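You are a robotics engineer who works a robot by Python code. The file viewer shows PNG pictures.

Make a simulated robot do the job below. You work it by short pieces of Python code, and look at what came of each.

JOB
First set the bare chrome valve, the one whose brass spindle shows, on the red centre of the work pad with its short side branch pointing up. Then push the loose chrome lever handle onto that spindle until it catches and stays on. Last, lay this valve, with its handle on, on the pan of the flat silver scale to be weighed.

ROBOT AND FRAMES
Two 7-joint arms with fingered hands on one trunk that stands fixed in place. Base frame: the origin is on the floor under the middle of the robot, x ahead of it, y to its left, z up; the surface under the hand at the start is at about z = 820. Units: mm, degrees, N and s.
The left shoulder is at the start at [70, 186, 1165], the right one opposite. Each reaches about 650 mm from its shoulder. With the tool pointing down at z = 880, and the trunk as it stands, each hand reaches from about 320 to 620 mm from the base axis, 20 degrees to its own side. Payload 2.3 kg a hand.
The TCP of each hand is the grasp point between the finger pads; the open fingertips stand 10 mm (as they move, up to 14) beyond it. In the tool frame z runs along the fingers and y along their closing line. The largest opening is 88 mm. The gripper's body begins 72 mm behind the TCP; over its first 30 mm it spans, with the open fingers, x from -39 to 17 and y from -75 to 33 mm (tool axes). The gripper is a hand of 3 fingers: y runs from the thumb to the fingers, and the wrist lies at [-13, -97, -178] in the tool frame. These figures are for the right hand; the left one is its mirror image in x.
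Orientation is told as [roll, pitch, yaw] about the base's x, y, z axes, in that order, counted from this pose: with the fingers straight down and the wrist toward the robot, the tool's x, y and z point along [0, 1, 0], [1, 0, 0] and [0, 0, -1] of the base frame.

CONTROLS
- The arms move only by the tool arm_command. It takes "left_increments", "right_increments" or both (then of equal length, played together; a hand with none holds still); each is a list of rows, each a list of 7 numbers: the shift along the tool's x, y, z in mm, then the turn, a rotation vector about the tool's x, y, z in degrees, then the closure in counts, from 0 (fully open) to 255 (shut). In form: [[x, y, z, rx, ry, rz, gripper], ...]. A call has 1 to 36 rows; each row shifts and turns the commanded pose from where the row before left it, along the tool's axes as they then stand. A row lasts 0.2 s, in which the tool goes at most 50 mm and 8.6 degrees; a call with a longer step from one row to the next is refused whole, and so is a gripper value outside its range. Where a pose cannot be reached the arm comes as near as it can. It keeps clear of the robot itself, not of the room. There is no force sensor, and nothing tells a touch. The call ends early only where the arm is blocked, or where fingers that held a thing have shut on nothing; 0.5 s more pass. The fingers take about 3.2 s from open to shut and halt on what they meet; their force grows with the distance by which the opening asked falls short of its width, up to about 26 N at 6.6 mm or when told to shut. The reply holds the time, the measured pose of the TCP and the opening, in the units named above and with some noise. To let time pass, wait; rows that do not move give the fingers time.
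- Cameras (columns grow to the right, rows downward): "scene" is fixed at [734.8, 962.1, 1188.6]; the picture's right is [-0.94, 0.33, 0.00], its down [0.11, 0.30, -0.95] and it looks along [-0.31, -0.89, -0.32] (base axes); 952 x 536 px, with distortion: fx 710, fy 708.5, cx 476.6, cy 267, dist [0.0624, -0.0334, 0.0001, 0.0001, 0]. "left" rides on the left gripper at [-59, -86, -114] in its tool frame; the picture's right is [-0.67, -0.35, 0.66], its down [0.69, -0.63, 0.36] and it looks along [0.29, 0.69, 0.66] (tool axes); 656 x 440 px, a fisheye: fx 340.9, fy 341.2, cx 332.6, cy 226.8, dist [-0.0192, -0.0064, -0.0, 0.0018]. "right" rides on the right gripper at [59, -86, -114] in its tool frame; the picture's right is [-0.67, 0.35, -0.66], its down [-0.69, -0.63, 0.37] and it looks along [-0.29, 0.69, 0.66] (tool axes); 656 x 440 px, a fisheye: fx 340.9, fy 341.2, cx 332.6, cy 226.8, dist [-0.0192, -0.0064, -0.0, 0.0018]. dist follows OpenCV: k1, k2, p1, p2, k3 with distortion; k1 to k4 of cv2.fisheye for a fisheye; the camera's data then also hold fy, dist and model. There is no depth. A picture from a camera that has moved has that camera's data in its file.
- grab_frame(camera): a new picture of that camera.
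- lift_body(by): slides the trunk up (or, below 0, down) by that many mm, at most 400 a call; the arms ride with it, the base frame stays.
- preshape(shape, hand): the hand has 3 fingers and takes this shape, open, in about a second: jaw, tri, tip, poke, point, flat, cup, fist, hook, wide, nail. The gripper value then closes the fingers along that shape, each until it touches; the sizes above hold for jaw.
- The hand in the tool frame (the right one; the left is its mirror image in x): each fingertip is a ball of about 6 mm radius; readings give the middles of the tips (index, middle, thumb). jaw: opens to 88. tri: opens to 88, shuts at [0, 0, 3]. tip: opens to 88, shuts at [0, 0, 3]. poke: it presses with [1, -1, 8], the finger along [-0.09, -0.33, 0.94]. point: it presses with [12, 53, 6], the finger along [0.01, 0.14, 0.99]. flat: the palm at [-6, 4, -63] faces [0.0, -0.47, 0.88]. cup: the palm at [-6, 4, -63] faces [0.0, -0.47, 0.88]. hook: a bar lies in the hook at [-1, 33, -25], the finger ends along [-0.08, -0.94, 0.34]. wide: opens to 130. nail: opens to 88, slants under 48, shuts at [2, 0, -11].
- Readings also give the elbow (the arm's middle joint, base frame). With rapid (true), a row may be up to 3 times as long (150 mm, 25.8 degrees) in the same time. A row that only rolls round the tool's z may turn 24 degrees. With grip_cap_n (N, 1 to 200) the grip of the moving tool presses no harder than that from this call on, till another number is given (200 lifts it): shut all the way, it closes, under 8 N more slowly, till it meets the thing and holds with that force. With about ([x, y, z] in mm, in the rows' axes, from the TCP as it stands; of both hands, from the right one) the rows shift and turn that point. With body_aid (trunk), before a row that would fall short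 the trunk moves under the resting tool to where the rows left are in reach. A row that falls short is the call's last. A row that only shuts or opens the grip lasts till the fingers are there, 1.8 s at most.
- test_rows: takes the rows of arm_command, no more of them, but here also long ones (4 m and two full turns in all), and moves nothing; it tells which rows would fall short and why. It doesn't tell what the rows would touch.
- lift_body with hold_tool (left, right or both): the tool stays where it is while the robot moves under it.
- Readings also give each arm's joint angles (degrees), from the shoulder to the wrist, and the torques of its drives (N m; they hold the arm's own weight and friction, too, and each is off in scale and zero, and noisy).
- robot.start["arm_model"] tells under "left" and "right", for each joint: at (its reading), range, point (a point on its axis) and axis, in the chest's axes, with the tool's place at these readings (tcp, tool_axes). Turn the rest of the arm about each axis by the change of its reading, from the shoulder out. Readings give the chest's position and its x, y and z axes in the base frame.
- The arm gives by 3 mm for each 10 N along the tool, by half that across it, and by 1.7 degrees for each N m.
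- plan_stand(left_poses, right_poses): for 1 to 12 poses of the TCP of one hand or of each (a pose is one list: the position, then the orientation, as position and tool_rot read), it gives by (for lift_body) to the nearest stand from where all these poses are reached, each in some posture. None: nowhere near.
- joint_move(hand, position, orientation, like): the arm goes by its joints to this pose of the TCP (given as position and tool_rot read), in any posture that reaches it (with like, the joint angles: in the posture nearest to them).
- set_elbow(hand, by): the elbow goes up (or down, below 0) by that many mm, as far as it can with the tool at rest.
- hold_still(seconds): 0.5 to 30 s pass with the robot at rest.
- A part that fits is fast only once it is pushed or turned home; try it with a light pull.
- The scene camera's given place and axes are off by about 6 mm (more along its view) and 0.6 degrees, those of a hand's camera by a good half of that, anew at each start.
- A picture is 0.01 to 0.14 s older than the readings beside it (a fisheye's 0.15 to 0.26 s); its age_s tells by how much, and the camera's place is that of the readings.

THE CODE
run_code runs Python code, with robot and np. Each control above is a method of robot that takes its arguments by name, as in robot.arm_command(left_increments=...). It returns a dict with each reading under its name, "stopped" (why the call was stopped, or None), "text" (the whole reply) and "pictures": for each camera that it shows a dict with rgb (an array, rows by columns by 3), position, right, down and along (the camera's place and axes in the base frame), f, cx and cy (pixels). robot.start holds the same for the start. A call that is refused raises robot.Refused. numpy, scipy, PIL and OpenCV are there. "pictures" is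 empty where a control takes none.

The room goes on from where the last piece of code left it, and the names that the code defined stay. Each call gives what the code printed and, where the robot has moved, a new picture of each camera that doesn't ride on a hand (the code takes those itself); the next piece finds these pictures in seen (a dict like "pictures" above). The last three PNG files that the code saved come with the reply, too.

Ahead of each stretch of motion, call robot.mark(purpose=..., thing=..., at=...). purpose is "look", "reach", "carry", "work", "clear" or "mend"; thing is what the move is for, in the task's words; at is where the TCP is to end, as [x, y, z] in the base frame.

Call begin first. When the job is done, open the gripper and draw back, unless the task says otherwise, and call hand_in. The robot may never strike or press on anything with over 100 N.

Request:
begin()

```text
The code runs in /workdir/runs/start0.
t: 0.0
left_position: [302.8, 346.2, 998.3]
left_tool_rot: [-0.1, 0.0, 0.0]
left_width: 87.7
left_shape: jaw
left_fingertips: [[-5.1, 48.7, 1.0], [8.7, 50.0, 2.7], [-0.4, -49.8, 0.4]]
left_joint angles: [147.0, 5.9, -57.4, 133.8, -80.6, 51.7, 42.8]
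left_joint torques: [3.93, -2.1, -0.87, -1.24, 0.19, 0.33, 0.04]
left_elbow: [202.8, 230.9, 1345.3]
right_position: [458.1, 3.3, 1128.2]
right_tool_rot: [-0.1, 0.1, 0.0]
right_width: 87.6
right_shape: jaw
right_fingertips: [[4.9, 49.0, 2.0], [-9.7, 49.7, 2.3], [0.3, -50.9, 1.4]]
right_joint angles: [156.8, -17.2, 24.5, 81.0, -20.6, -39.9, 42.9]
right_joint torques: [7.11, 2.65, -1.03, -2.52, -0.13, 0.38, 0.01]
right_elbow: [174.4, -109.4, 1356.1]
trunk travel left (down, up): [-723.0, 117.0]
chest position: [4.8, 1.5, 1165.0]
chest axes: [[1.0, -0.0002, -0.004], [0.0002, 1.0, -0.0023], [0.004, 0.0023, 1.0]]
at 0 s; pictures: scene
```

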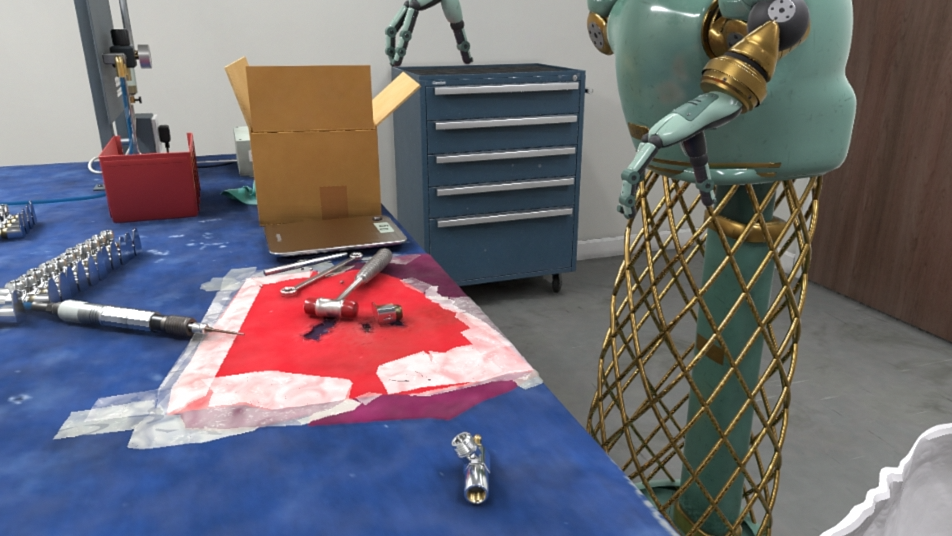

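```python
import cv2, json
from PIL import Image
print(robot.start.keys())
print(robot.start['arm_model'])
P={}
for c in ['scene','left','right']:
    r=robot.grab_frame(camera=c)
    p=r['pictures'][c]; P[c]=p
    print(c,{k:v for k,v in p.items() if k!='rgb'})
Image.fromarray(P['scene']['rgb']).resize((1904,1072),Image.LANCZOS).save('scene.png')
Image.fromarray(P['left']['rgb']).resize((1312,880),Image.LANCZOS).save('left.png')
Image.fromarray(P['right']['rgb']).resize((1312,880),Image.LANCZOS).save('right.png')
```

```text
dict_keys(['stopped', 'text', 't', 'left_position', 'left_tool_rot', 'left_width', 'left_shape', 'left_fingertips', 'left_joint angles', 'left_joint torques', 'left_elbow', 'right_position', 'right_tool_rot', 'right_width', 'right_shape', 'right_fingertips', 'right_joint angles', 'right_joint torques', 'right_elbow', 'trunk travel left (down, up)', 'chest position', 'chest axes', 'pictures', 'arm_model'])
{'left': {'at': [146.97, 5.91, -57.43, 133.82, -80.56, 51.67, 42.75], 'range': [[-66.0, 170.0], [-23.0, 147.0], [-147.0, 147.0], [2.0, 144.0], [-164.0, 164.0], [-115.0, 115.0], [-172.0, 172.0]], 'point': [[65.3, 129.5, 0.3], [65.3, 183.2, 0.4], [102.3, 190.2, 57.8], [197.9, 225.7, 183.4], [207.9, 276.9, 134.7], [196.3, 353.8, 14.0], [229.7, 354.0, -29.7]], 'axis': [[0.0, -1.0, -0.0023], [-0.8406, -0.0013, 0.5417], [-0.5388, -0.1011, -0.8364], [-0.7384, 0.5345, 0.4111], [0.0805, -0.5354, 0.8408], [-0.5394, -0.7327, -0.4149], [-0.6076, -0.0025, 0.7943]], 'slides': [False, False, False, False, False, False, False], 'tcp': [294.5, 341.7, -163.2], 'tool_axes': [[0.0003, 1.0, 0.0034], [1.0, -0.0003, 0.0072], [0.0072, 0.0034, -1.0]]}, 'right': {'at': [156.83, -17.16, 24.47, 80.98, -20.61, -39.91, 42.89], 'range': [[-66.0, 170.0], [-23.0, 147.0], [-147.0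, 147.0], [2.0, 144.0], [-164.0, 164.0], [-115.0, 115.0], [-172.0, 172.0]], 'point': [[65.3, -134.9, -0.3], [65.3, -188.6, -0.5], [90.9, -168.5, 60.0], [168.7, -112.5, 190.3], [231.0, -77.6, 190.2], [351.5, -14.7, 143.9], [384.9, -14.6, 100.2]], 'axis': [[0.0, -1.0, -0.0023], [0.9209, 0.0009, -0.3897], [0.3723, 0.293, 0.8806], [-0.4862, 0.8698, -0.0838], [0.8392, 0.438, -0.3225], [0.5409, -0.7342, 0.4104], [0.6071, 0.0031, -0.7946]], 'slides': [False, False, False, False, False, False, False], 'tcp': [449.6, -1.4, -33.2], 'tool_axes': [[-0.0001, 1.0, 0.0038], [1.0, 0.0, 0.0067], [0.0067, 0.0038, -1.0]]}}
scene {'position': array([ 734.8,  962.1, 1188.6]), 'right': array([-0.9436,  0.3311,  0.    ]), 'down': array([ 0.1067,  0.304 , -0.9467]), 'along': array([-0.3135, -0.8933, -0.3222]), 'f': 710.0, 'cx': 476.6, 'cy': 267.0, 'fy': 708.5, 'dist': array([ 0.0624, -0.0334,  0.0001,  0.0001,  0.    ]), 'model': 'radial', 'age_s': 0.078}
left {'position': array([ 215.5,  288. , 1112. ]), 'right': array([-0.3493, -0.6694, -0.6557]), 'down': array([-0.6294,  0.686 , -0.365 ]), 'along': array([ 0.6941,  0.2853, -0.6609]), 'f': 340.9, 'cx': 332.6, 'cy': 226.8, 'fy': 341.2, 'dist': array([-0.0192, -0.0064, -0.    ,  0.0018]), 'model': 'fisheye', 'age_s': 0.254}
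right {'position': array([ 373.4,   63.6, 1242.1]), 'right': array([ 0.3488, -0.6701,  0.6552]), 'down': array([-0.6308, -0.6849, -0.3647]), 'along': array([ 0.6931, -0.2861, -0.6616]), 'f': 340.9, 'cx': 332.6, 'cy': 226.8, 'fy': 341.2, 'dist': array([-0.0192, -0.0064, -0.    ,  0.0018]), 'model': 'fisheye', 'age_s': 0.214}
at 0 s; pictures: scene.png, left.png, right.png
```

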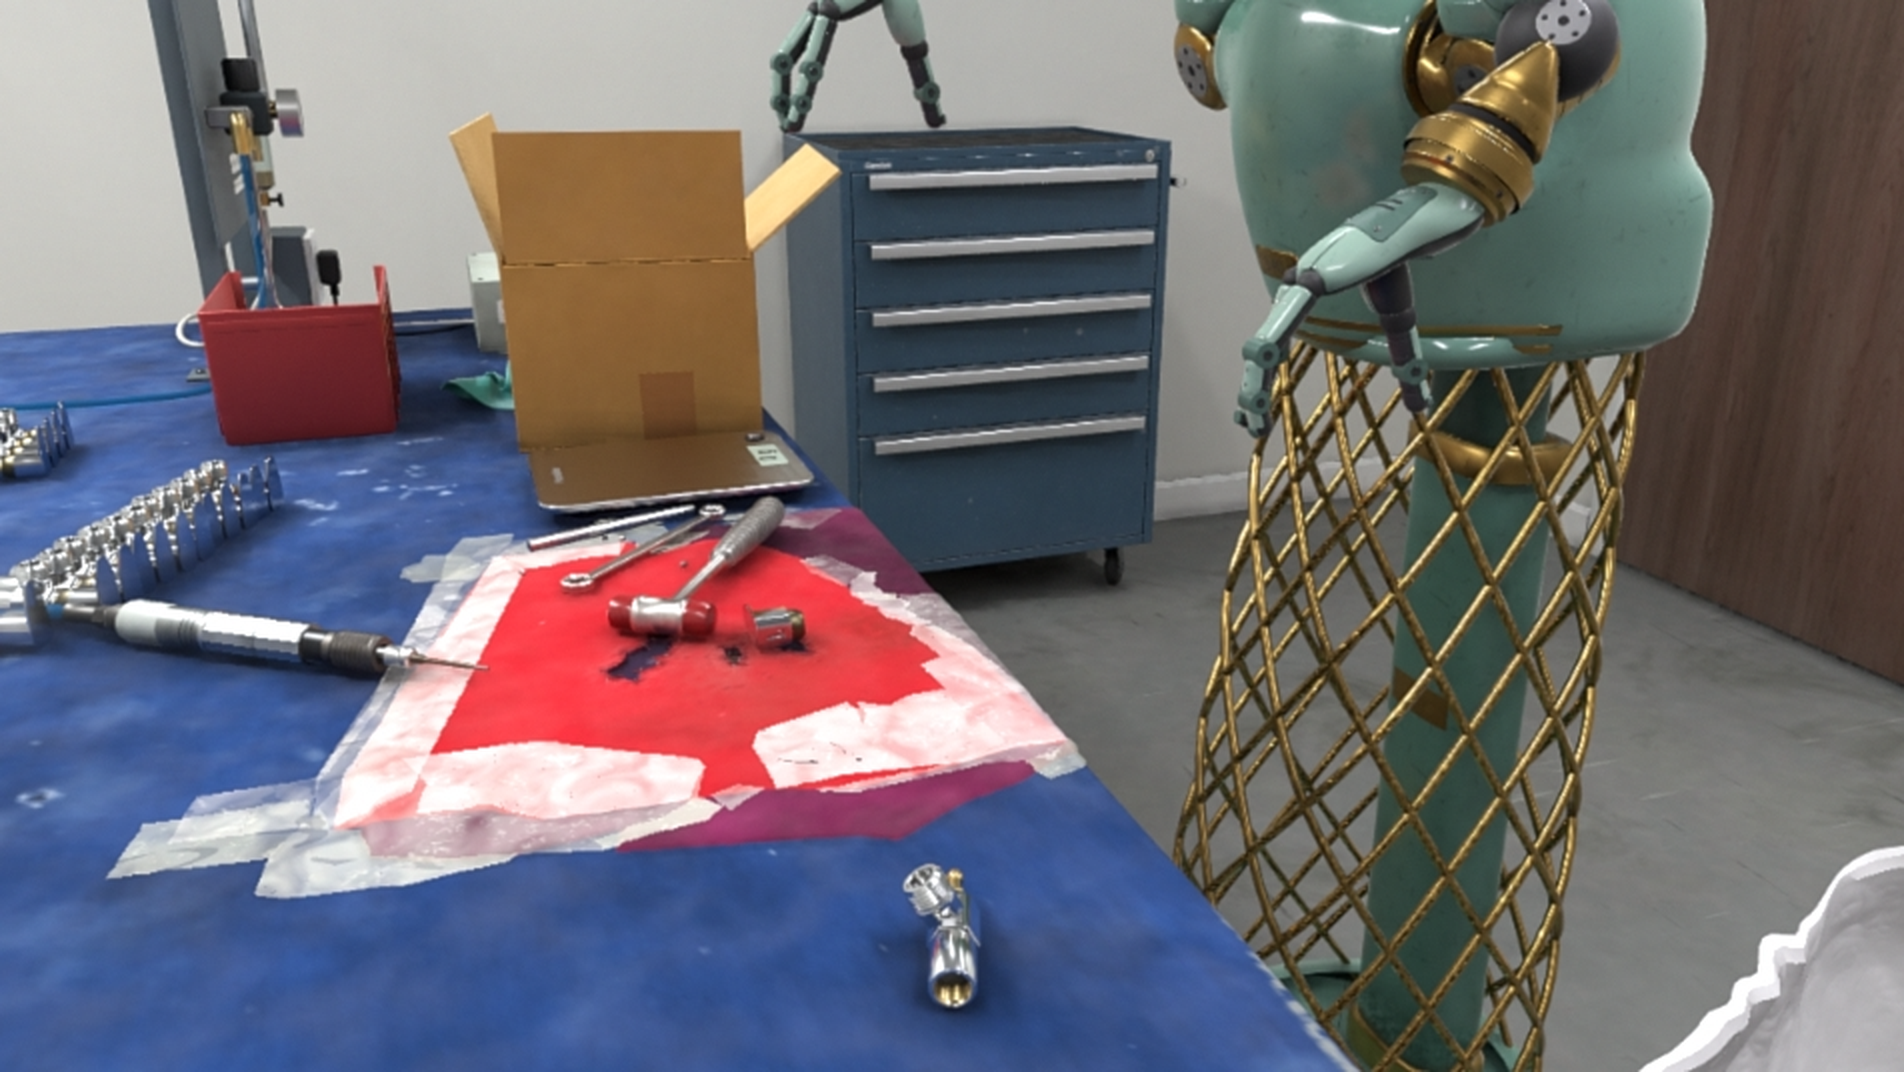

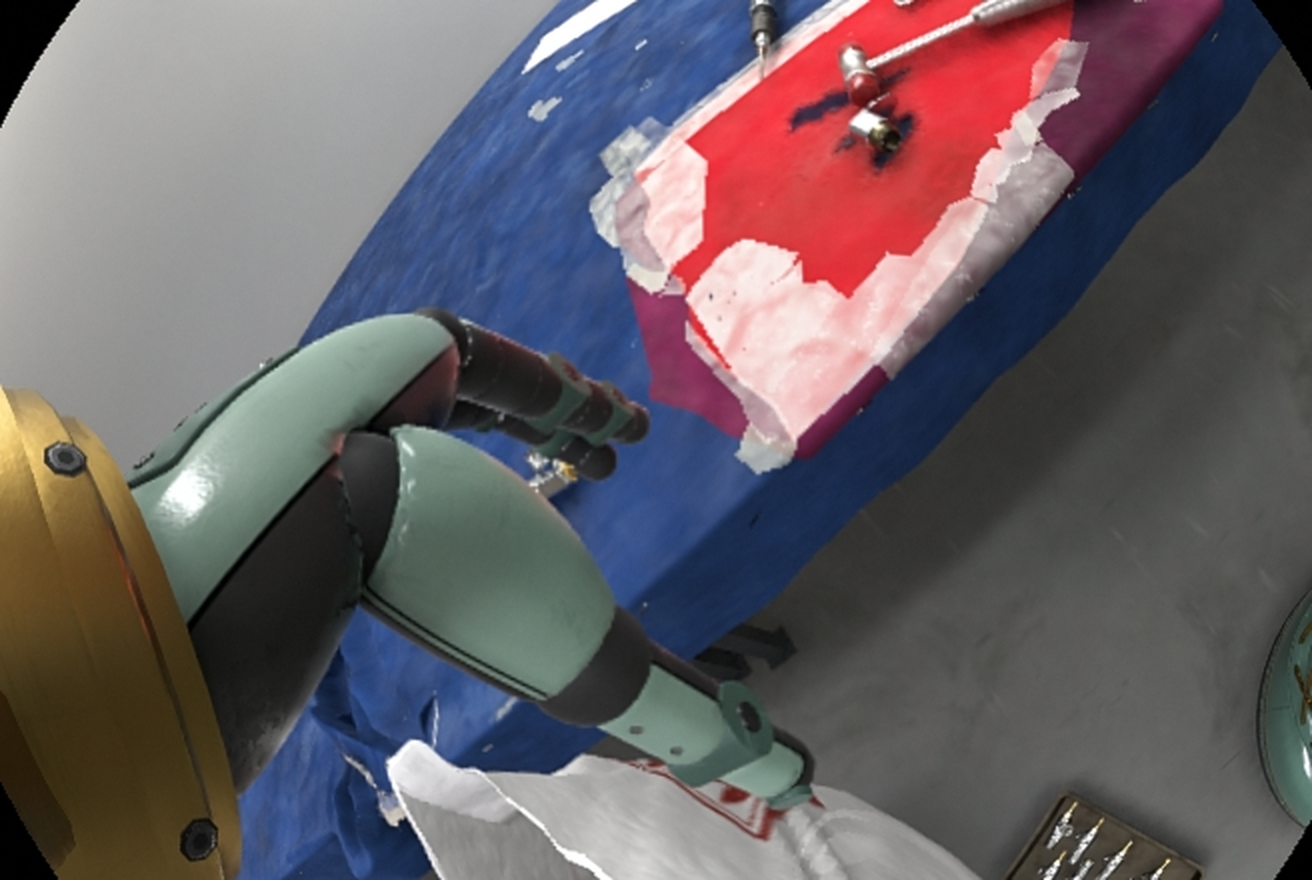

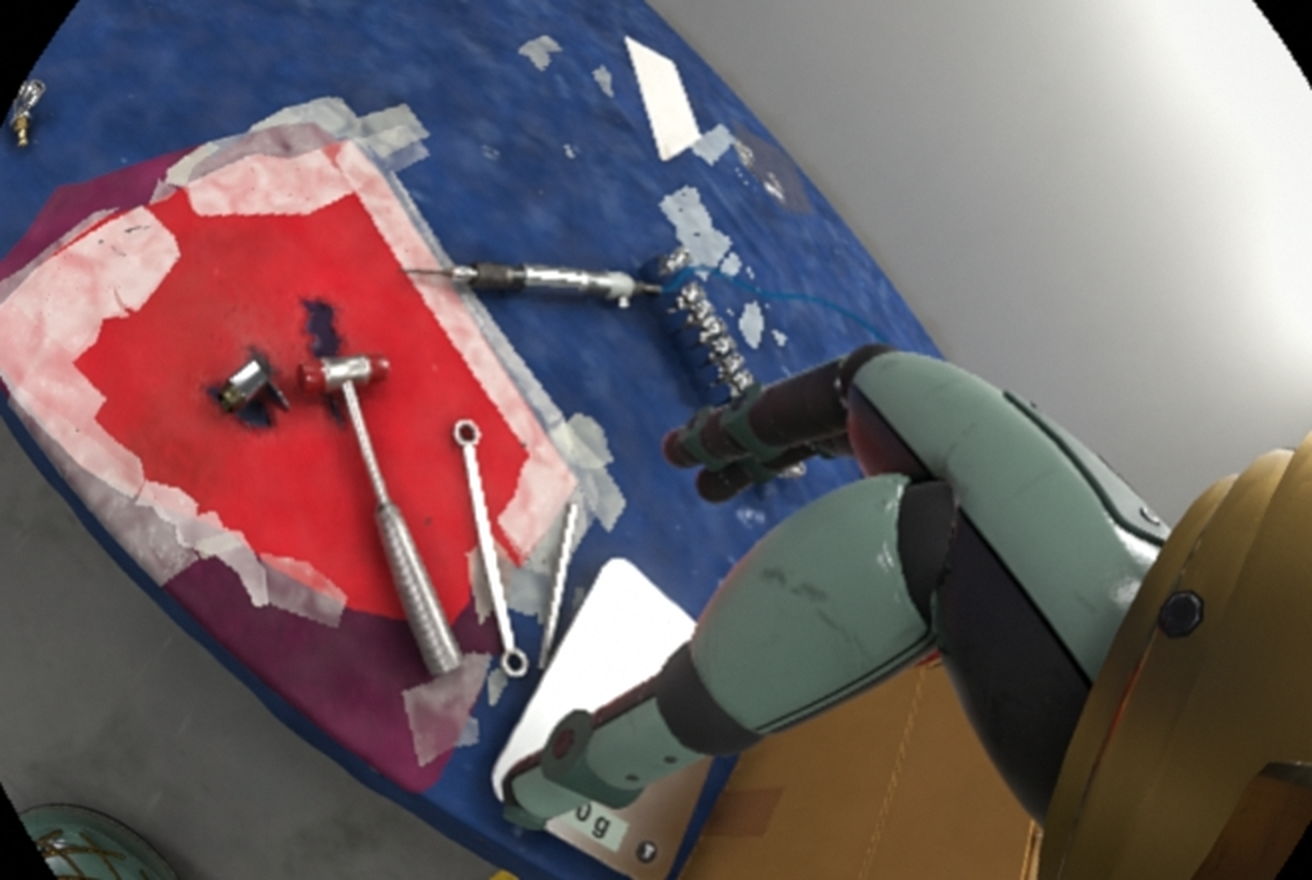

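```python
from scipy.spatial.transform import Rotation as Rot
def camR(p): 
    return np.array([p['right'],p['down'],p['along']],float)
def KK(p): return np.array([[p['f'],0,p['cx']],[0,p.get('fy',p['f']),p['cy']],[0,0,1.]])
def ray(p,u,v):
    pt=np.array([[[u,v]]],float)
    if p['model']=='fisheye': n=cv2.fisheye.undistortPoints(pt,KK(p),np.array(p['dist'],float).reshape(4,1))[0,0]
    else: n=cv2.undistortPoints(pt,KK(p),np.array(p['dist'],float))[0,0]
    d=camR(p).T@np.array([n[0],n[1],1.]); return np.array(p['position'],float),d/np.linalg.norm(d)
def onz(p,u,v,z):
    o,d=ray(p,u,v); return o+d*(z-o[2])/d[2]
def proj(p,X):
    X=np.atleast_2d(np.array(X,float)); Y=(X-p['position'])@camR(p).T
    if p['model']=='fisheye':
        r=np.hypot(Y[:,0],Y[:,1]); th=np.arctan2(r,Y[:,2]); k=p['dist']
        td=th*(1+k[0]*th**2+k[1]*th**4+k[2]*th**6+k[3]*th**8)
        s=td/np.maximum(r,1e-9)
        return np.c_[p['f']*Y[:,0]*s+p['cx'],p['fy']*Y[:,1]*s+p['cy']]
    return cv2.projectPoints(Y,np.zeros(3),np.zeros(3),KK(p),np.array(p['dist'],float))[0][:,0]
def tri(obs):
    A=np.zeros((3,3));b=np.zeros(3);rs=[]
    for p,u,v in obs:
        o,d=ray(p,u,v);M=np.eye(3)-np.outer(d,d);A+=M;b+=M@o;rs.append((o,M))
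    X=np.linalg.solve(A,b); return X,[float(np.linalg.norm(M@(X-o))) for o,M in rs]
def multi(c,n=6):
    ps=[robot.grab_frame(camera=c)['pictures'][c] for i in range(n)]
    p=dict(ps[-1]); p['rgb']=np.mean([q['rgb'].astype(float) for q in ps],0).round().astype(np.uint8)
    for k in ['position','right','down','along']: p[k]=np.mean([q[k] for q in ps],0)
    return p
def crop(p,u,v,w,h=None,s=10,name=None,grid=True,gamma=1.0,pts=None):
    h=h or w
    u0=int(u-w/2);v0=int(v-h/2)
    im=Image.fromarray(p['rgb']).crop((u0,v0,u0+w,v0+h)).resize((w*s,h*s),Image.BICUBIC)
    a=np.array(im)
    if gamma!=1: a=(255*(a/255.)**gamma).astype(np.uint8)
    a=np.ascontiguousarray(a)
    if grid:
        st=10 if w<=160 else 20
        for x in range(-(-u0//st)*st,u0+w,st):
            X=int((x-u0+.5)*s);cv2.line(a,(X,0),(X,8),(255,255,0),1);cv2.putText(a,str(x),(X-12,22),0,.4,(255,255,0),1)
        for y in range(-(-v0//st)*st,v0+h,st):
            Y=int((y-v0+.5)*s);cv2.line(a,(0,Y),(8,Y),(255,255,0),1);cv2.putText(a,str(y),(10,Y+4),0,.4,(255,255,0),1)
    if pts is not None:
        for q in proj(p,pts): cv2.circle(a,(int((q[0]-u0+.5)*s),int((q[1]-v0+.5)*s)),1,(0,255,0),-1)
    if name: Image.fromarray(a).save(name)
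    return a
def save(name,*ims):
    H=max(i.shape[0] for i in ims)
    Image.fromarray(np.hstack([np.pad(i,((0,H-i.shape[0]),(0,4),(0,0))) for i in ims])).save(name)
P={c:multi(c,8) for c in ['scene','left','right']}
P0=P
save('a.png',crop(P['scene'],472,468,70,90,s=10),crop(P['left'],277,238,50,60,s=12),crop(P['right'],20,58,40,60,s=12))
save('b.png',crop(P['scene'],388,314,50,s=13),crop(P['left'],438,62,50,s=13),crop(P['right'],126,193,50,s=13))
```

```text
at 0 s; pictures: a.png, b.png
```

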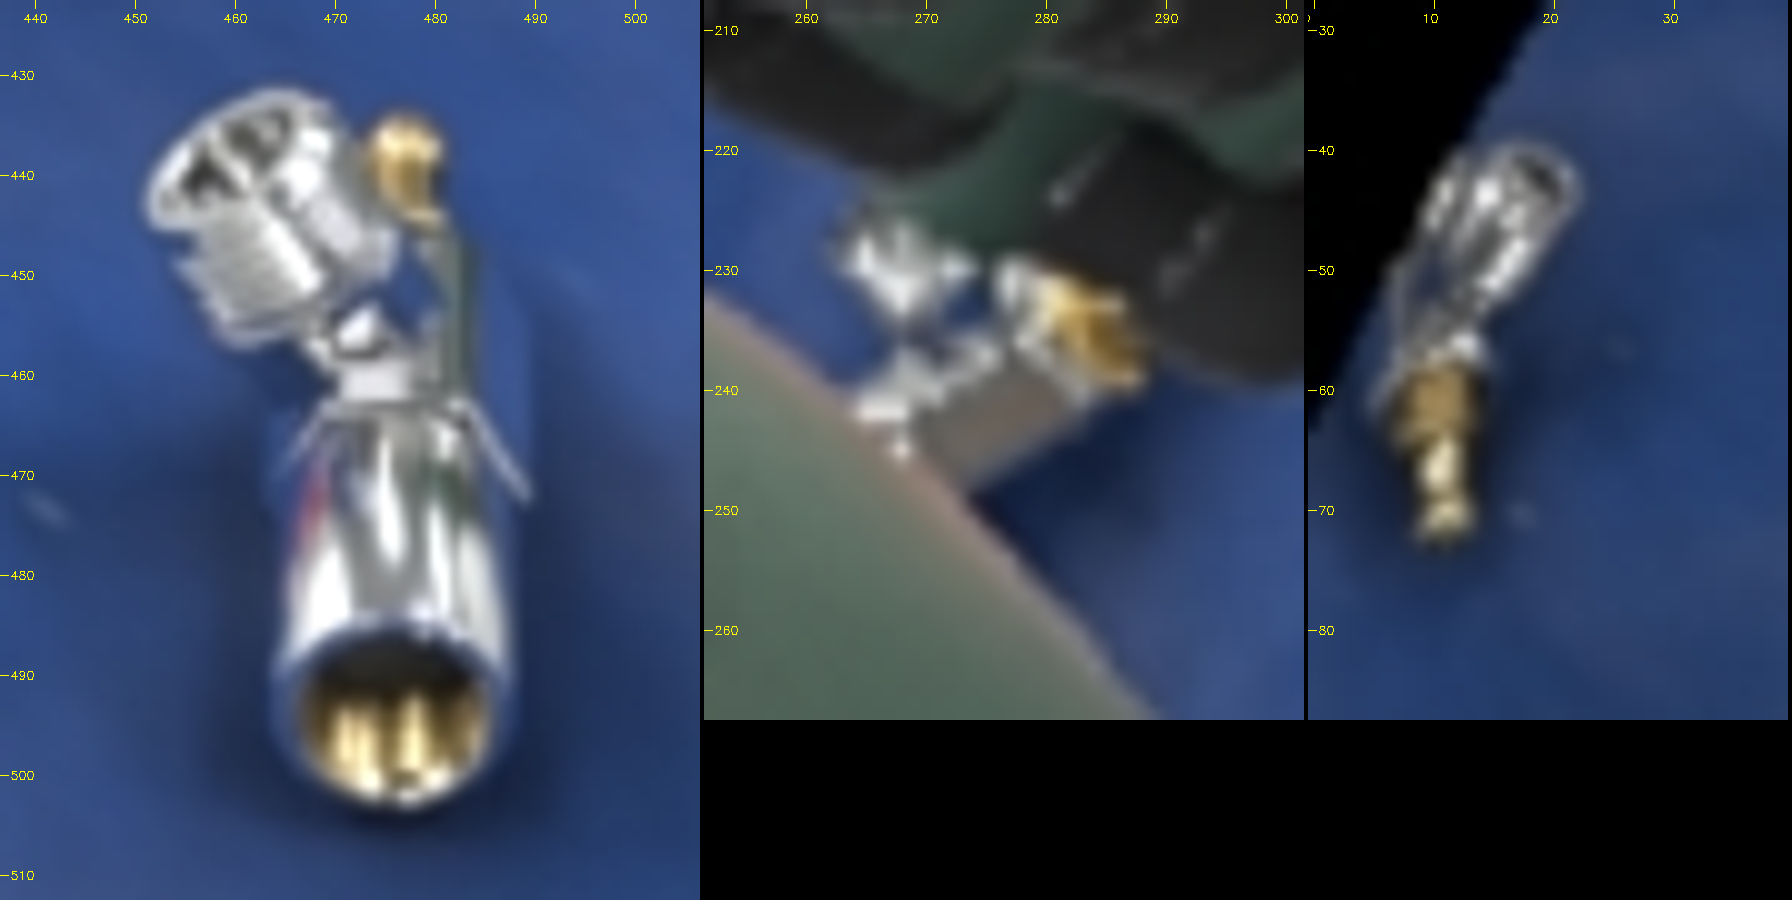

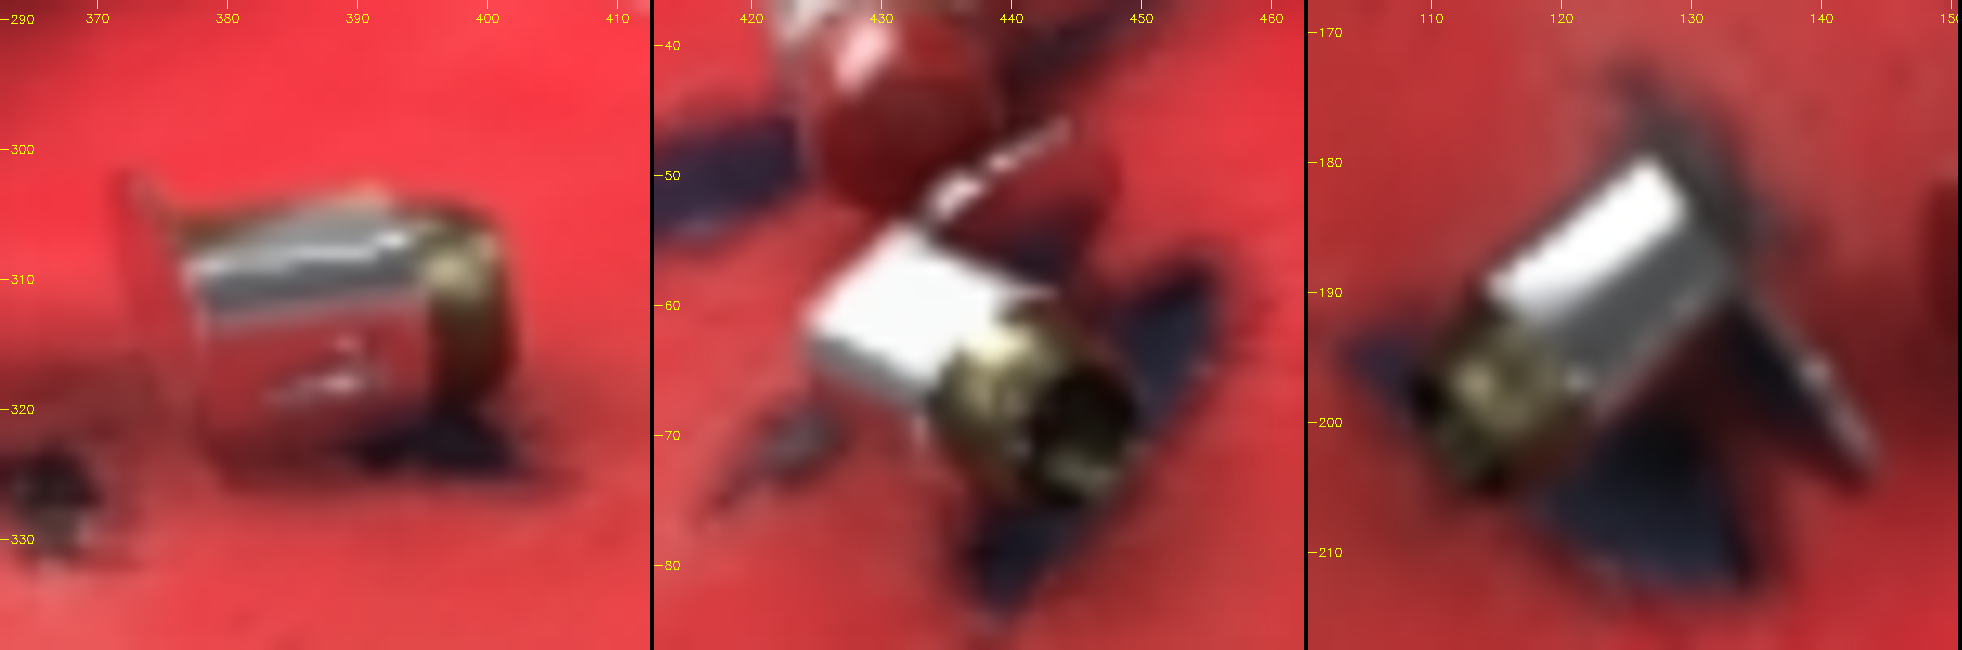

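```python
S,L,R_=P['scene'],P['left'],P['right']
np.set_printoptions(precision=1,suppress=True)
print('spindle tip',tri([(S,477,437),(R_,10.8,71)]))
print('branch',tri([(S,460,438),(R_,18.5,42.5),(L,267,227)]))
print('inlet',onz(S,476,494,830),onz(S,464,494,830),onz(S,488,494,830))
print('socket',tri([(S,401.5,312),(L,445,70),(R_,110.5,201)]))
print('socket',tri([(L,445,70),(R_,110.5,201)]))
print('lever tip top',tri([(S,372,302),(L,444,46),(R_,144,203)]))
print('handle top corner',tri([(S,377,309),(L,424.5,61.5),(R_,126.5,180)]))
print('screwdriver tip',tri([(S,243,333),(L,381,40),(R_,201,135)]))
print('tape corner',tri([(S,351,380),(L,352,110),(R_,100,107)]))
print('tape corner2',tri([(S,216,376),(L,344,70),(R_,178,96)]))
save('a.png',crop(S,75,270,150,110,s=10))
save('b.png',crop(S,335,240,170,80,s=8))
save('c.png',crop(R_,350,180,120,140,s=7),crop(R_,300,355,130,170,s=6))
```

```text
spindle tip (array([547.6, 444.1, 840.8]), [4.715358091984522, 4.715358091984486])
branch (array([573.5, 478.4, 862.9]), [6.327489600582642, 3.75990684281301, 4.562052585511151])
inlet [574.5 504.  830. ] [583.7 500.8 830. ] [565.4 507.2 830. ]
socket (array([546.5, 165.9, 848.3]), [8.163936447592969, 3.3754383319559054, 6.319782157680241])
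socket (array([542. , 167.9, 847.5]), [2.5797414701686523, 2.579741470168735])
lever tip top (array([577.1, 134.3, 852.9]), [8.284542337264437, 4.230932863209325, 6.788945311463218])
handle top corner (array([578.1, 171.1, 857.5]), [8.429784719756668, 4.177765537374074, 5.923699318563426])
screwdriver tip (array([733.7, 159.6, 842.6]), [9.004586839754351, 4.658317027372508, 6.320918830647716])
tape corner (array([634.3, 291.3, 839.9]), [4.417468625318852, 6.5409389290133735, 7.957037532152956])
tape corner2 (array([764.2, 241.6, 835. ]), [7.485396886625439, 2.1525213685033164, 6.816968235166327])
at 0 s; pictures: a.png, b.png, c.png
```

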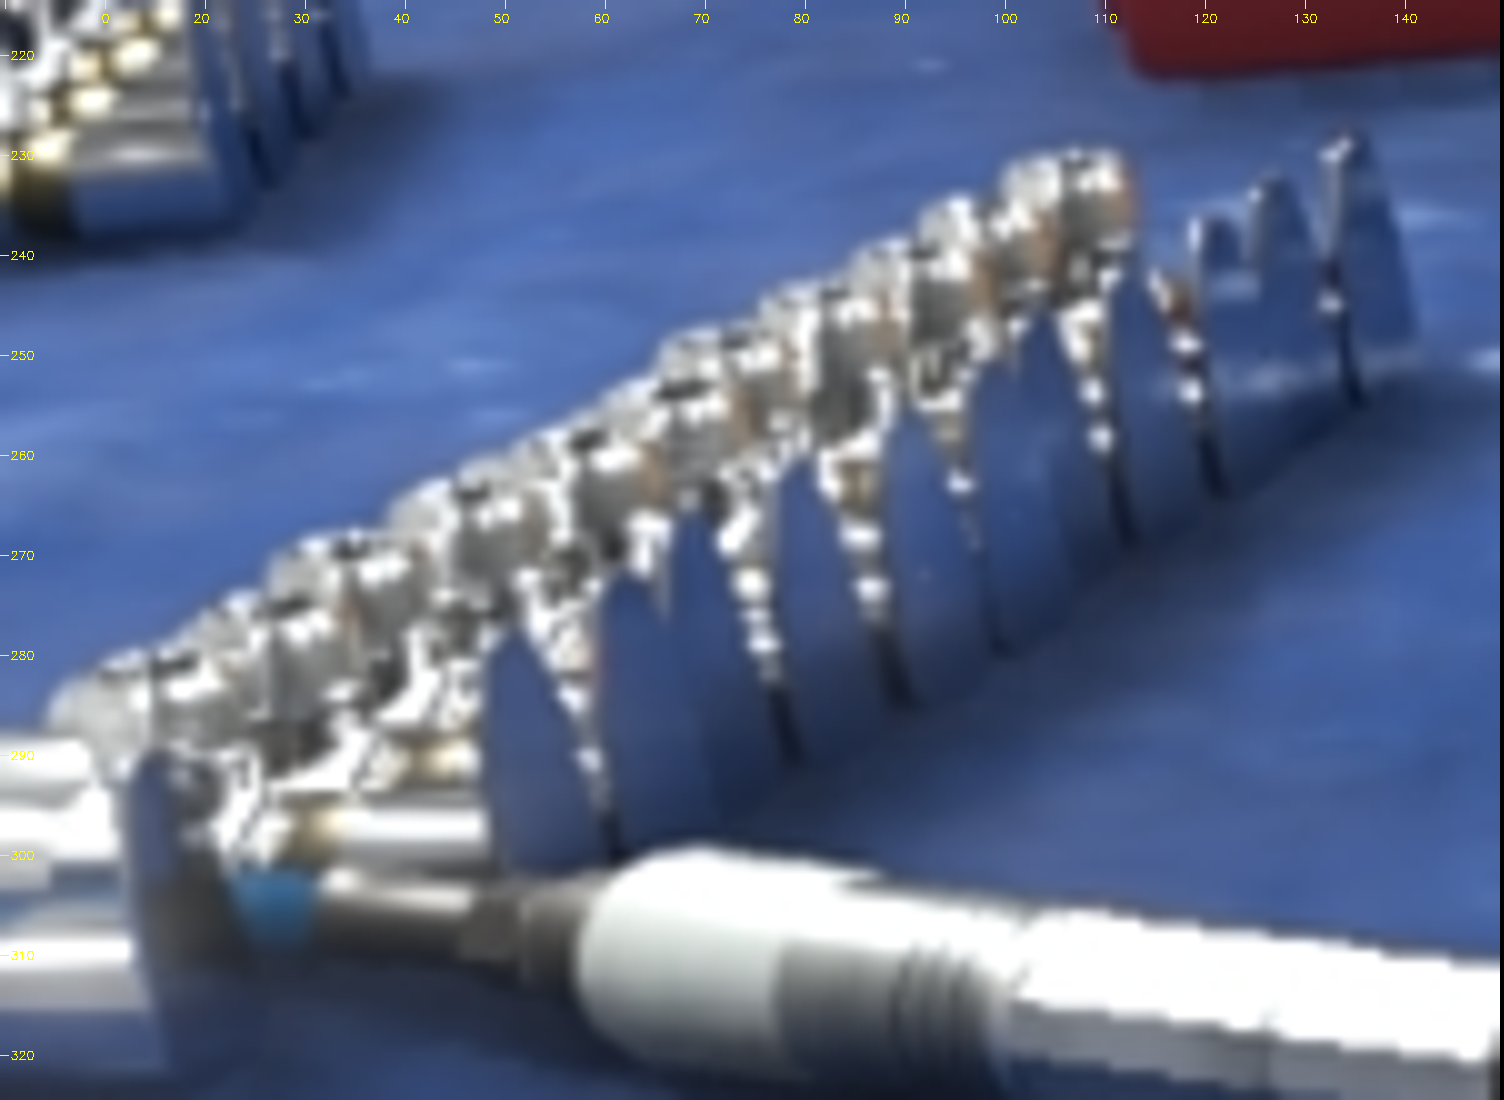

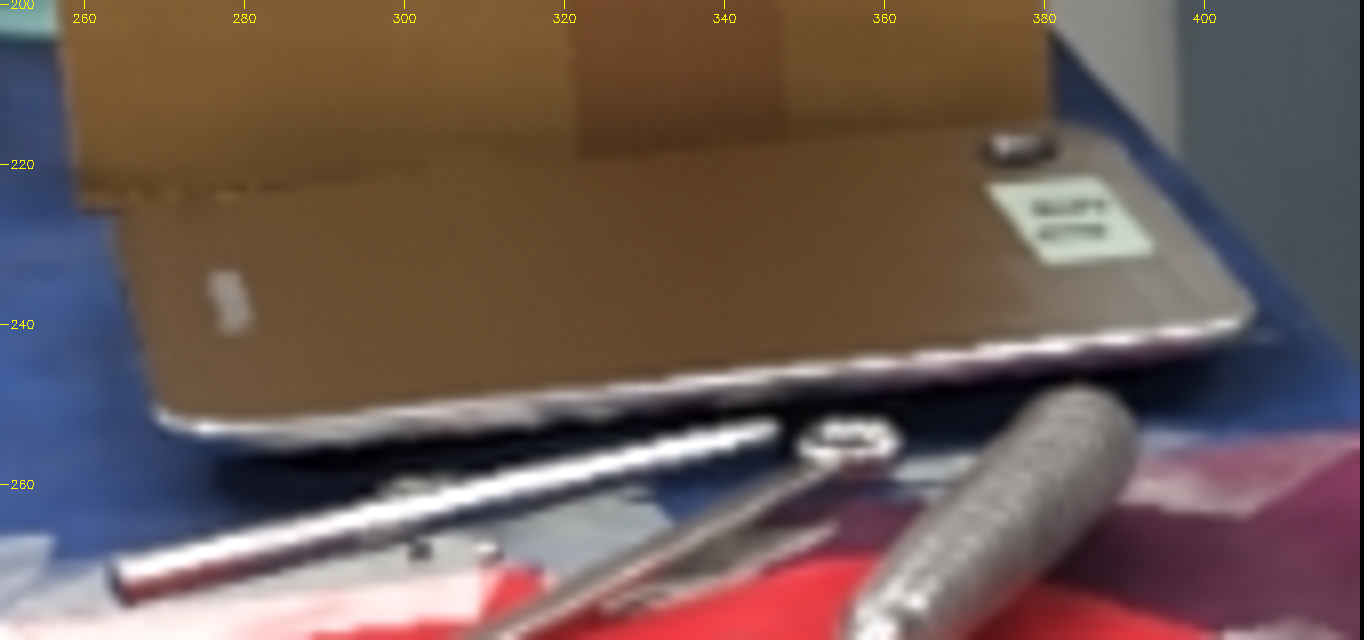

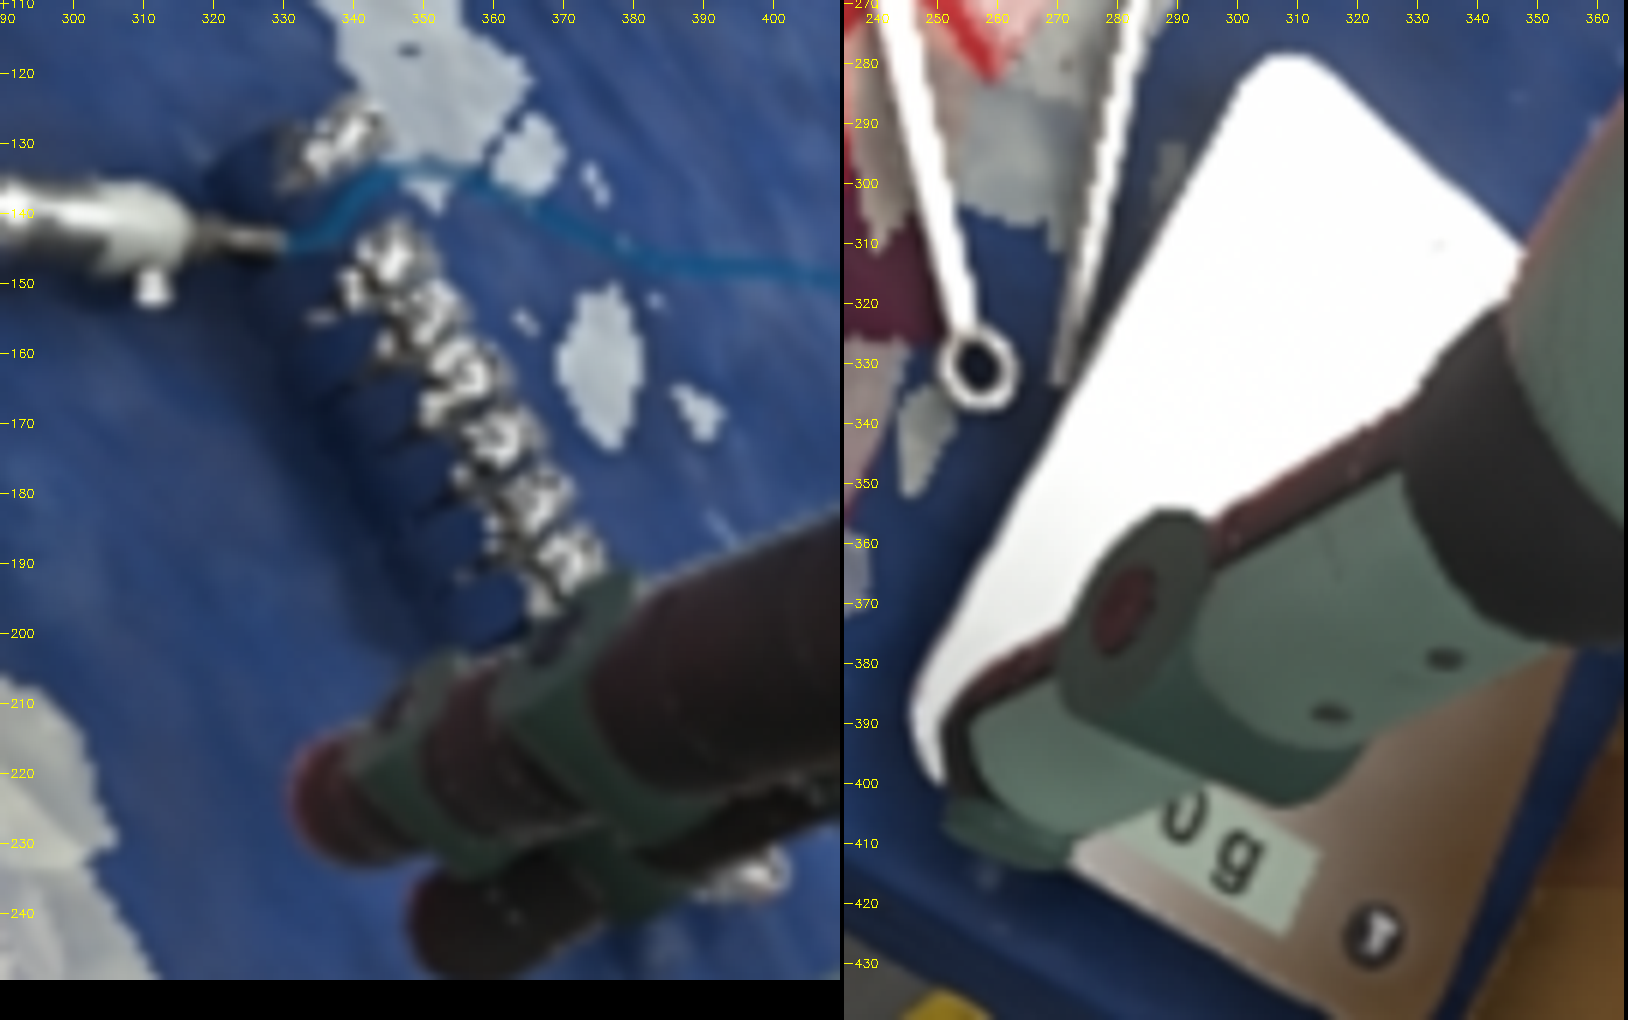

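```python
def ortho(p,z,x0=380,x1=860,y0=-320,y1=560,s=1.5,grid=True):
    xs=np.arange(x1,x0,-1/s); ys=np.arange(y1,y0,-1/s)
    Y,X=np.meshgrid(ys,xs); W=np.c_[X.ravel(),Y.ravel(),np.full(X.size,z)]
    uv=proj(p,W).reshape(X.shape+(2,)).astype(np.float32)
    a=cv2.remap(p['rgb'],uv[...,0],uv[...,1],cv2.INTER_CUBIC)
    if grid:
        st=50 if s<4 else 10
        for x in range(-(-int(x0)//st)*st,int(x1),st):
            for y in range(-(-int(y0)//st)*st,int(y1),st):
                cv2.circle(a,(int((y1-y)*s),int((x1-x)*s)),1,(255,255,0),-1)
            cv2.putText(a,str(x),(2,int((x1-x)*s)+4),0,.4,(255,255,0),1)
        for y in range(-(-int(y0)//st)*st,int(y1),st): cv2.putText(a,str(y),(int((y1-y)*s)-12,12),0,.4,(255,255,0),1)
    return a
save('a.png',ortho(S,830));save('b.png',ortho(L,830));save('c.png',ortho(R_,830))
```

```text
at 0 s; pictures: a.png, b.png, c.png
```

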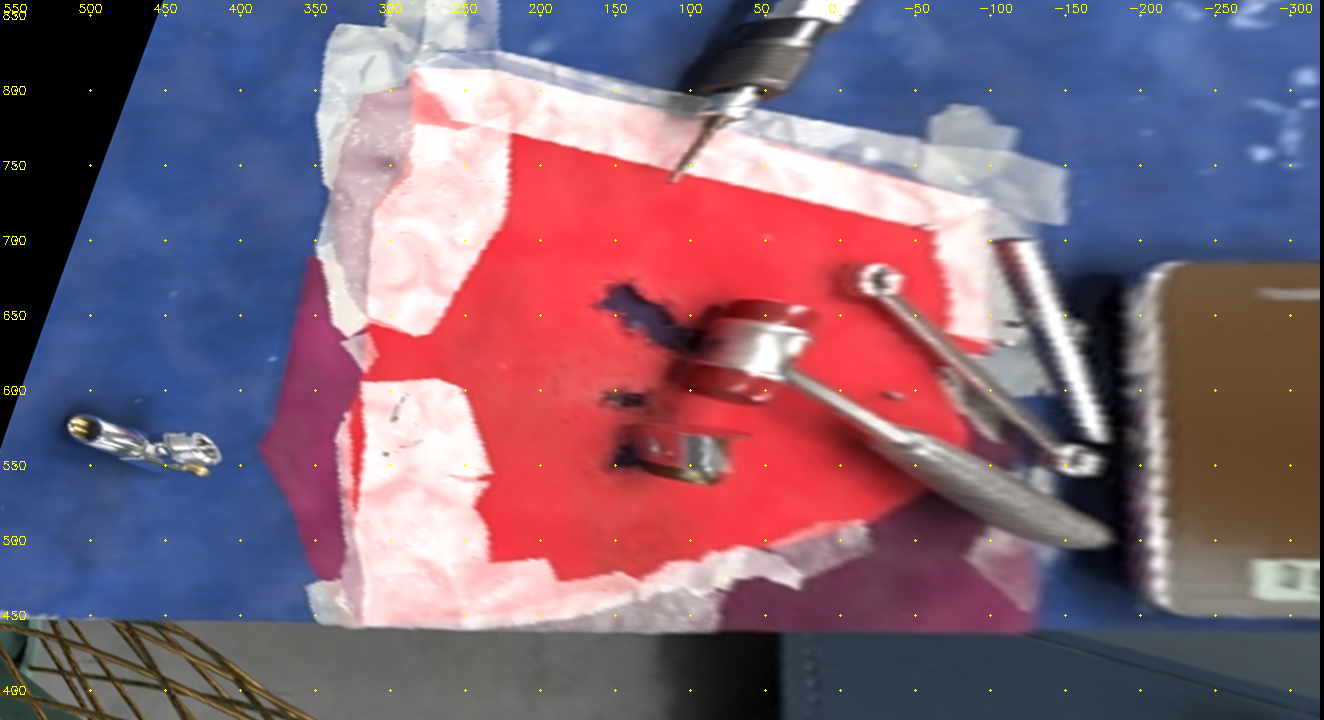

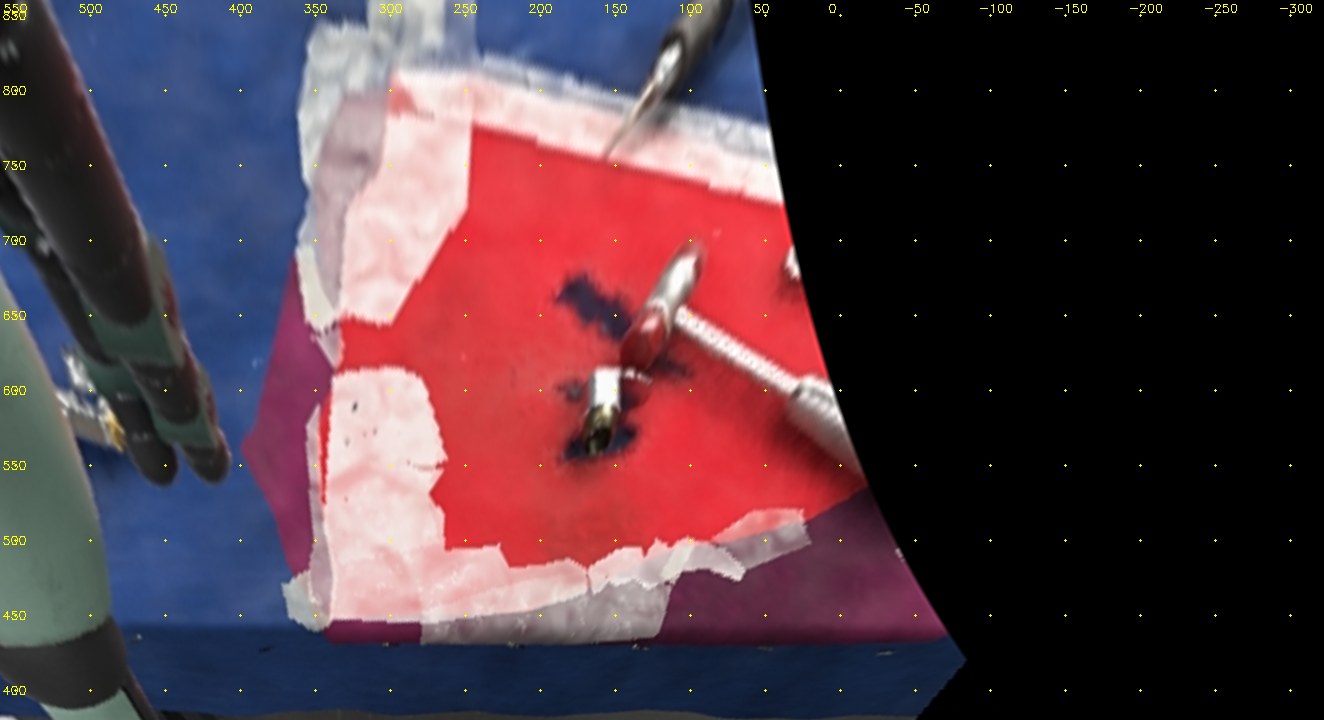

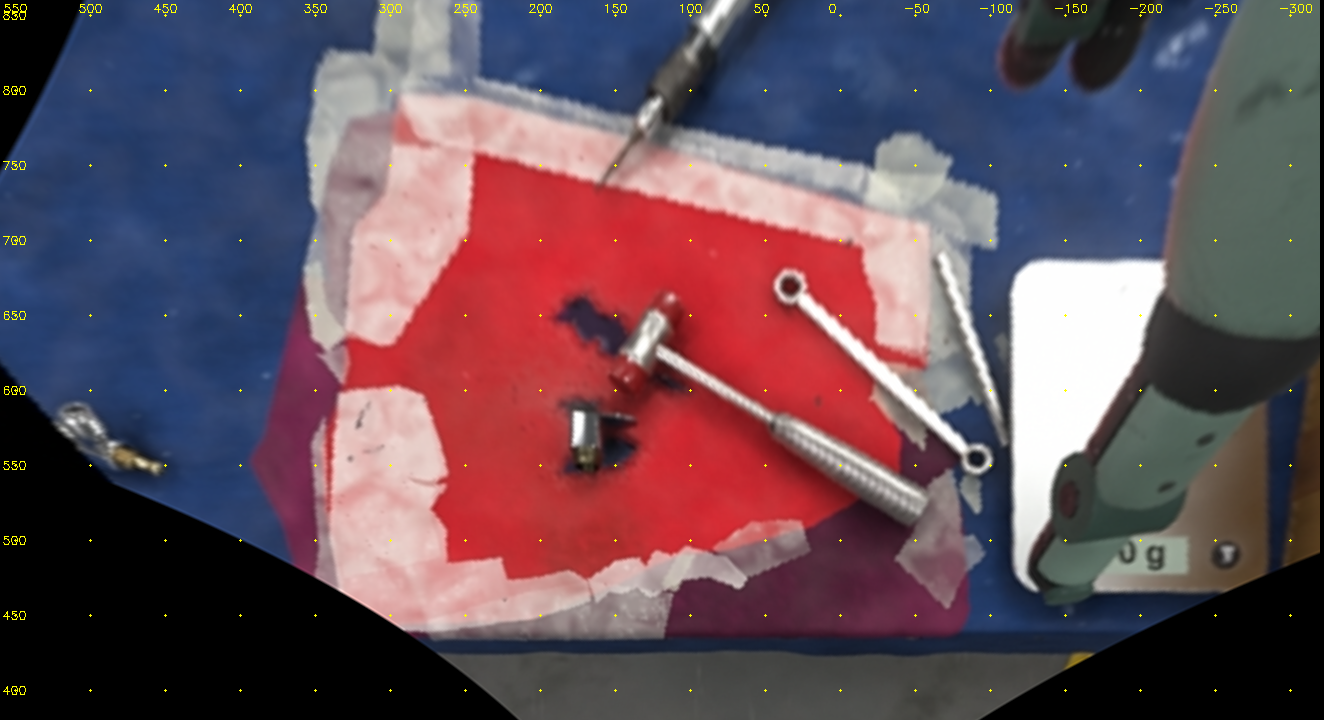

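```python
from scipy.optimize import least_squares
AM=robot.start['arm_model']
B0=np.array([[0,1,0],[1,0,0],[0,0,-1.]]).T
def R_rpy(r): return Rot.from_euler('xyz',r,degrees=True).as_matrix()@B0
def rpy_R(R): return Rot.from_matrix(R@B0.T).as_euler('xyz',degrees=True)
def rv(v): return Rot.from_rotvec(np.array(v,float),degrees=True).as_matrix()
CH=np.array(robot.start['chest axes']).T; CP=np.array(robot.start['chest position'])
def rod(a,t):
    K=np.array([[0,-a[2],a[1]],[a[2],0,-a[0]],[-a[1],a[0],0]]);return np.eye(3)+np.sin(t)*K+(1-np.cos(t))*K@K
for h in AM:
    AM[h]={k:np.array(v,float) for k,v in AM[h].items()}
    AM[h]['axis']/=np.linalg.norm(AM[h]['axis'],axis=1)[:,None]
def fk(h,q,dz=0):
    m=AM[h];R=np.eye(3);t=np.zeros(3);pts=[]
    for i in range(7):
        Ri=rod(m['axis'][i],np.radians(q[i]-m['at'][i]));p=m['point'][i]
        pts.append(R@p+t)
        t=R@(p-Ri@p)+t;R=R@Ri
    c=CP+[0,0,dz]
    return CH@(R@m['tcp']+t)+c, CH@R@m['tool_axes'].T, np.array(pts)@CH.T+c
def ik(h,pos,R,dz=0,q0=None,margin=3):
    m=AM[h];q0=m['at'] if q0 is None else np.array(q0,float)
    lo=m['range'][:,0]+margin;hi=m['range'][:,1]-margin
    def f(q):
        p,Rr,_=fk(h,q,dz)
        return np.r_[p-pos,Rot.from_matrix(Rr@R.T).as_rotvec(degrees=True)*3,(q-q0)*0.003]
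    s=least_squares(f,np.clip(q0,lo+.01,hi-.01),bounds=(lo,hi))
    return s.x,np.linalg.norm(s.fun[:6])
for h in AM:
    p,R,pts=fk(h,AM[h]['at']);print(h,p,rpy_R(R));print(pts);print((pts-p)@R)
    print(np.linalg.norm(np.diff(pts,axis=0),axis=1), (CH@AM[h]['axis'][6])@R)
```

```text
left [298.7 342.8 999.8] [ 0.1 -0.2 -0. ]
[[  70.1  131.  1164.7]
 [  70.1  184.7 1164.7]
 [ 107.4  191.8 1222. ]
 [ 203.5  227.6 1347.1]
 [ 213.3  278.7 1298.2]
 [ 201.2  355.3 1177.4]
 [ 234.5  355.4 1133.6]]
[[-211.7 -228.  -165.9]
 [-158.  -228.  -165.8]
 [-150.8 -190.6 -222.9]
 [-114.9  -94.1 -347.7]
 [ -63.8  -84.4 -298.8]
 [  12.7  -96.9 -177.9]
 [  12.7  -63.8 -133.9]]
[ 53.7  68.7 161.8  71.4 143.6  55. ] [ 0.  -0.6 -0.8]
right [ 454.3   -0.1 1130. ] [ 0.1 -0.2 -0. ]
[[  70.1 -133.4 1164.7]
 [  70.1 -187.1 1164.7]
 [  95.9 -166.9 1225. ]
 [ 174.2 -110.6 1354.9]
 [ 236.5  -75.7 1354.5]
 [ 356.9  -12.9 1307.5]
 [ 390.1  -12.9 1263.7]]
[[-133.3 -384.1  -36. ]
 [-187.  -384.1  -36. ]
 [-166.7 -358.1  -96.2]
 [-110.2 -279.4 -225.8]
 [ -75.3 -217.1 -225.2]
 [ -12.6  -96.9 -177.8]
 [ -12.7  -63.8 -133.9]]
[ 53.7  68.7 161.8  71.4 143.6  55. ] [0.  0.6 0.8]
at 0 s; pictures: none, as the robot has not moved
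```

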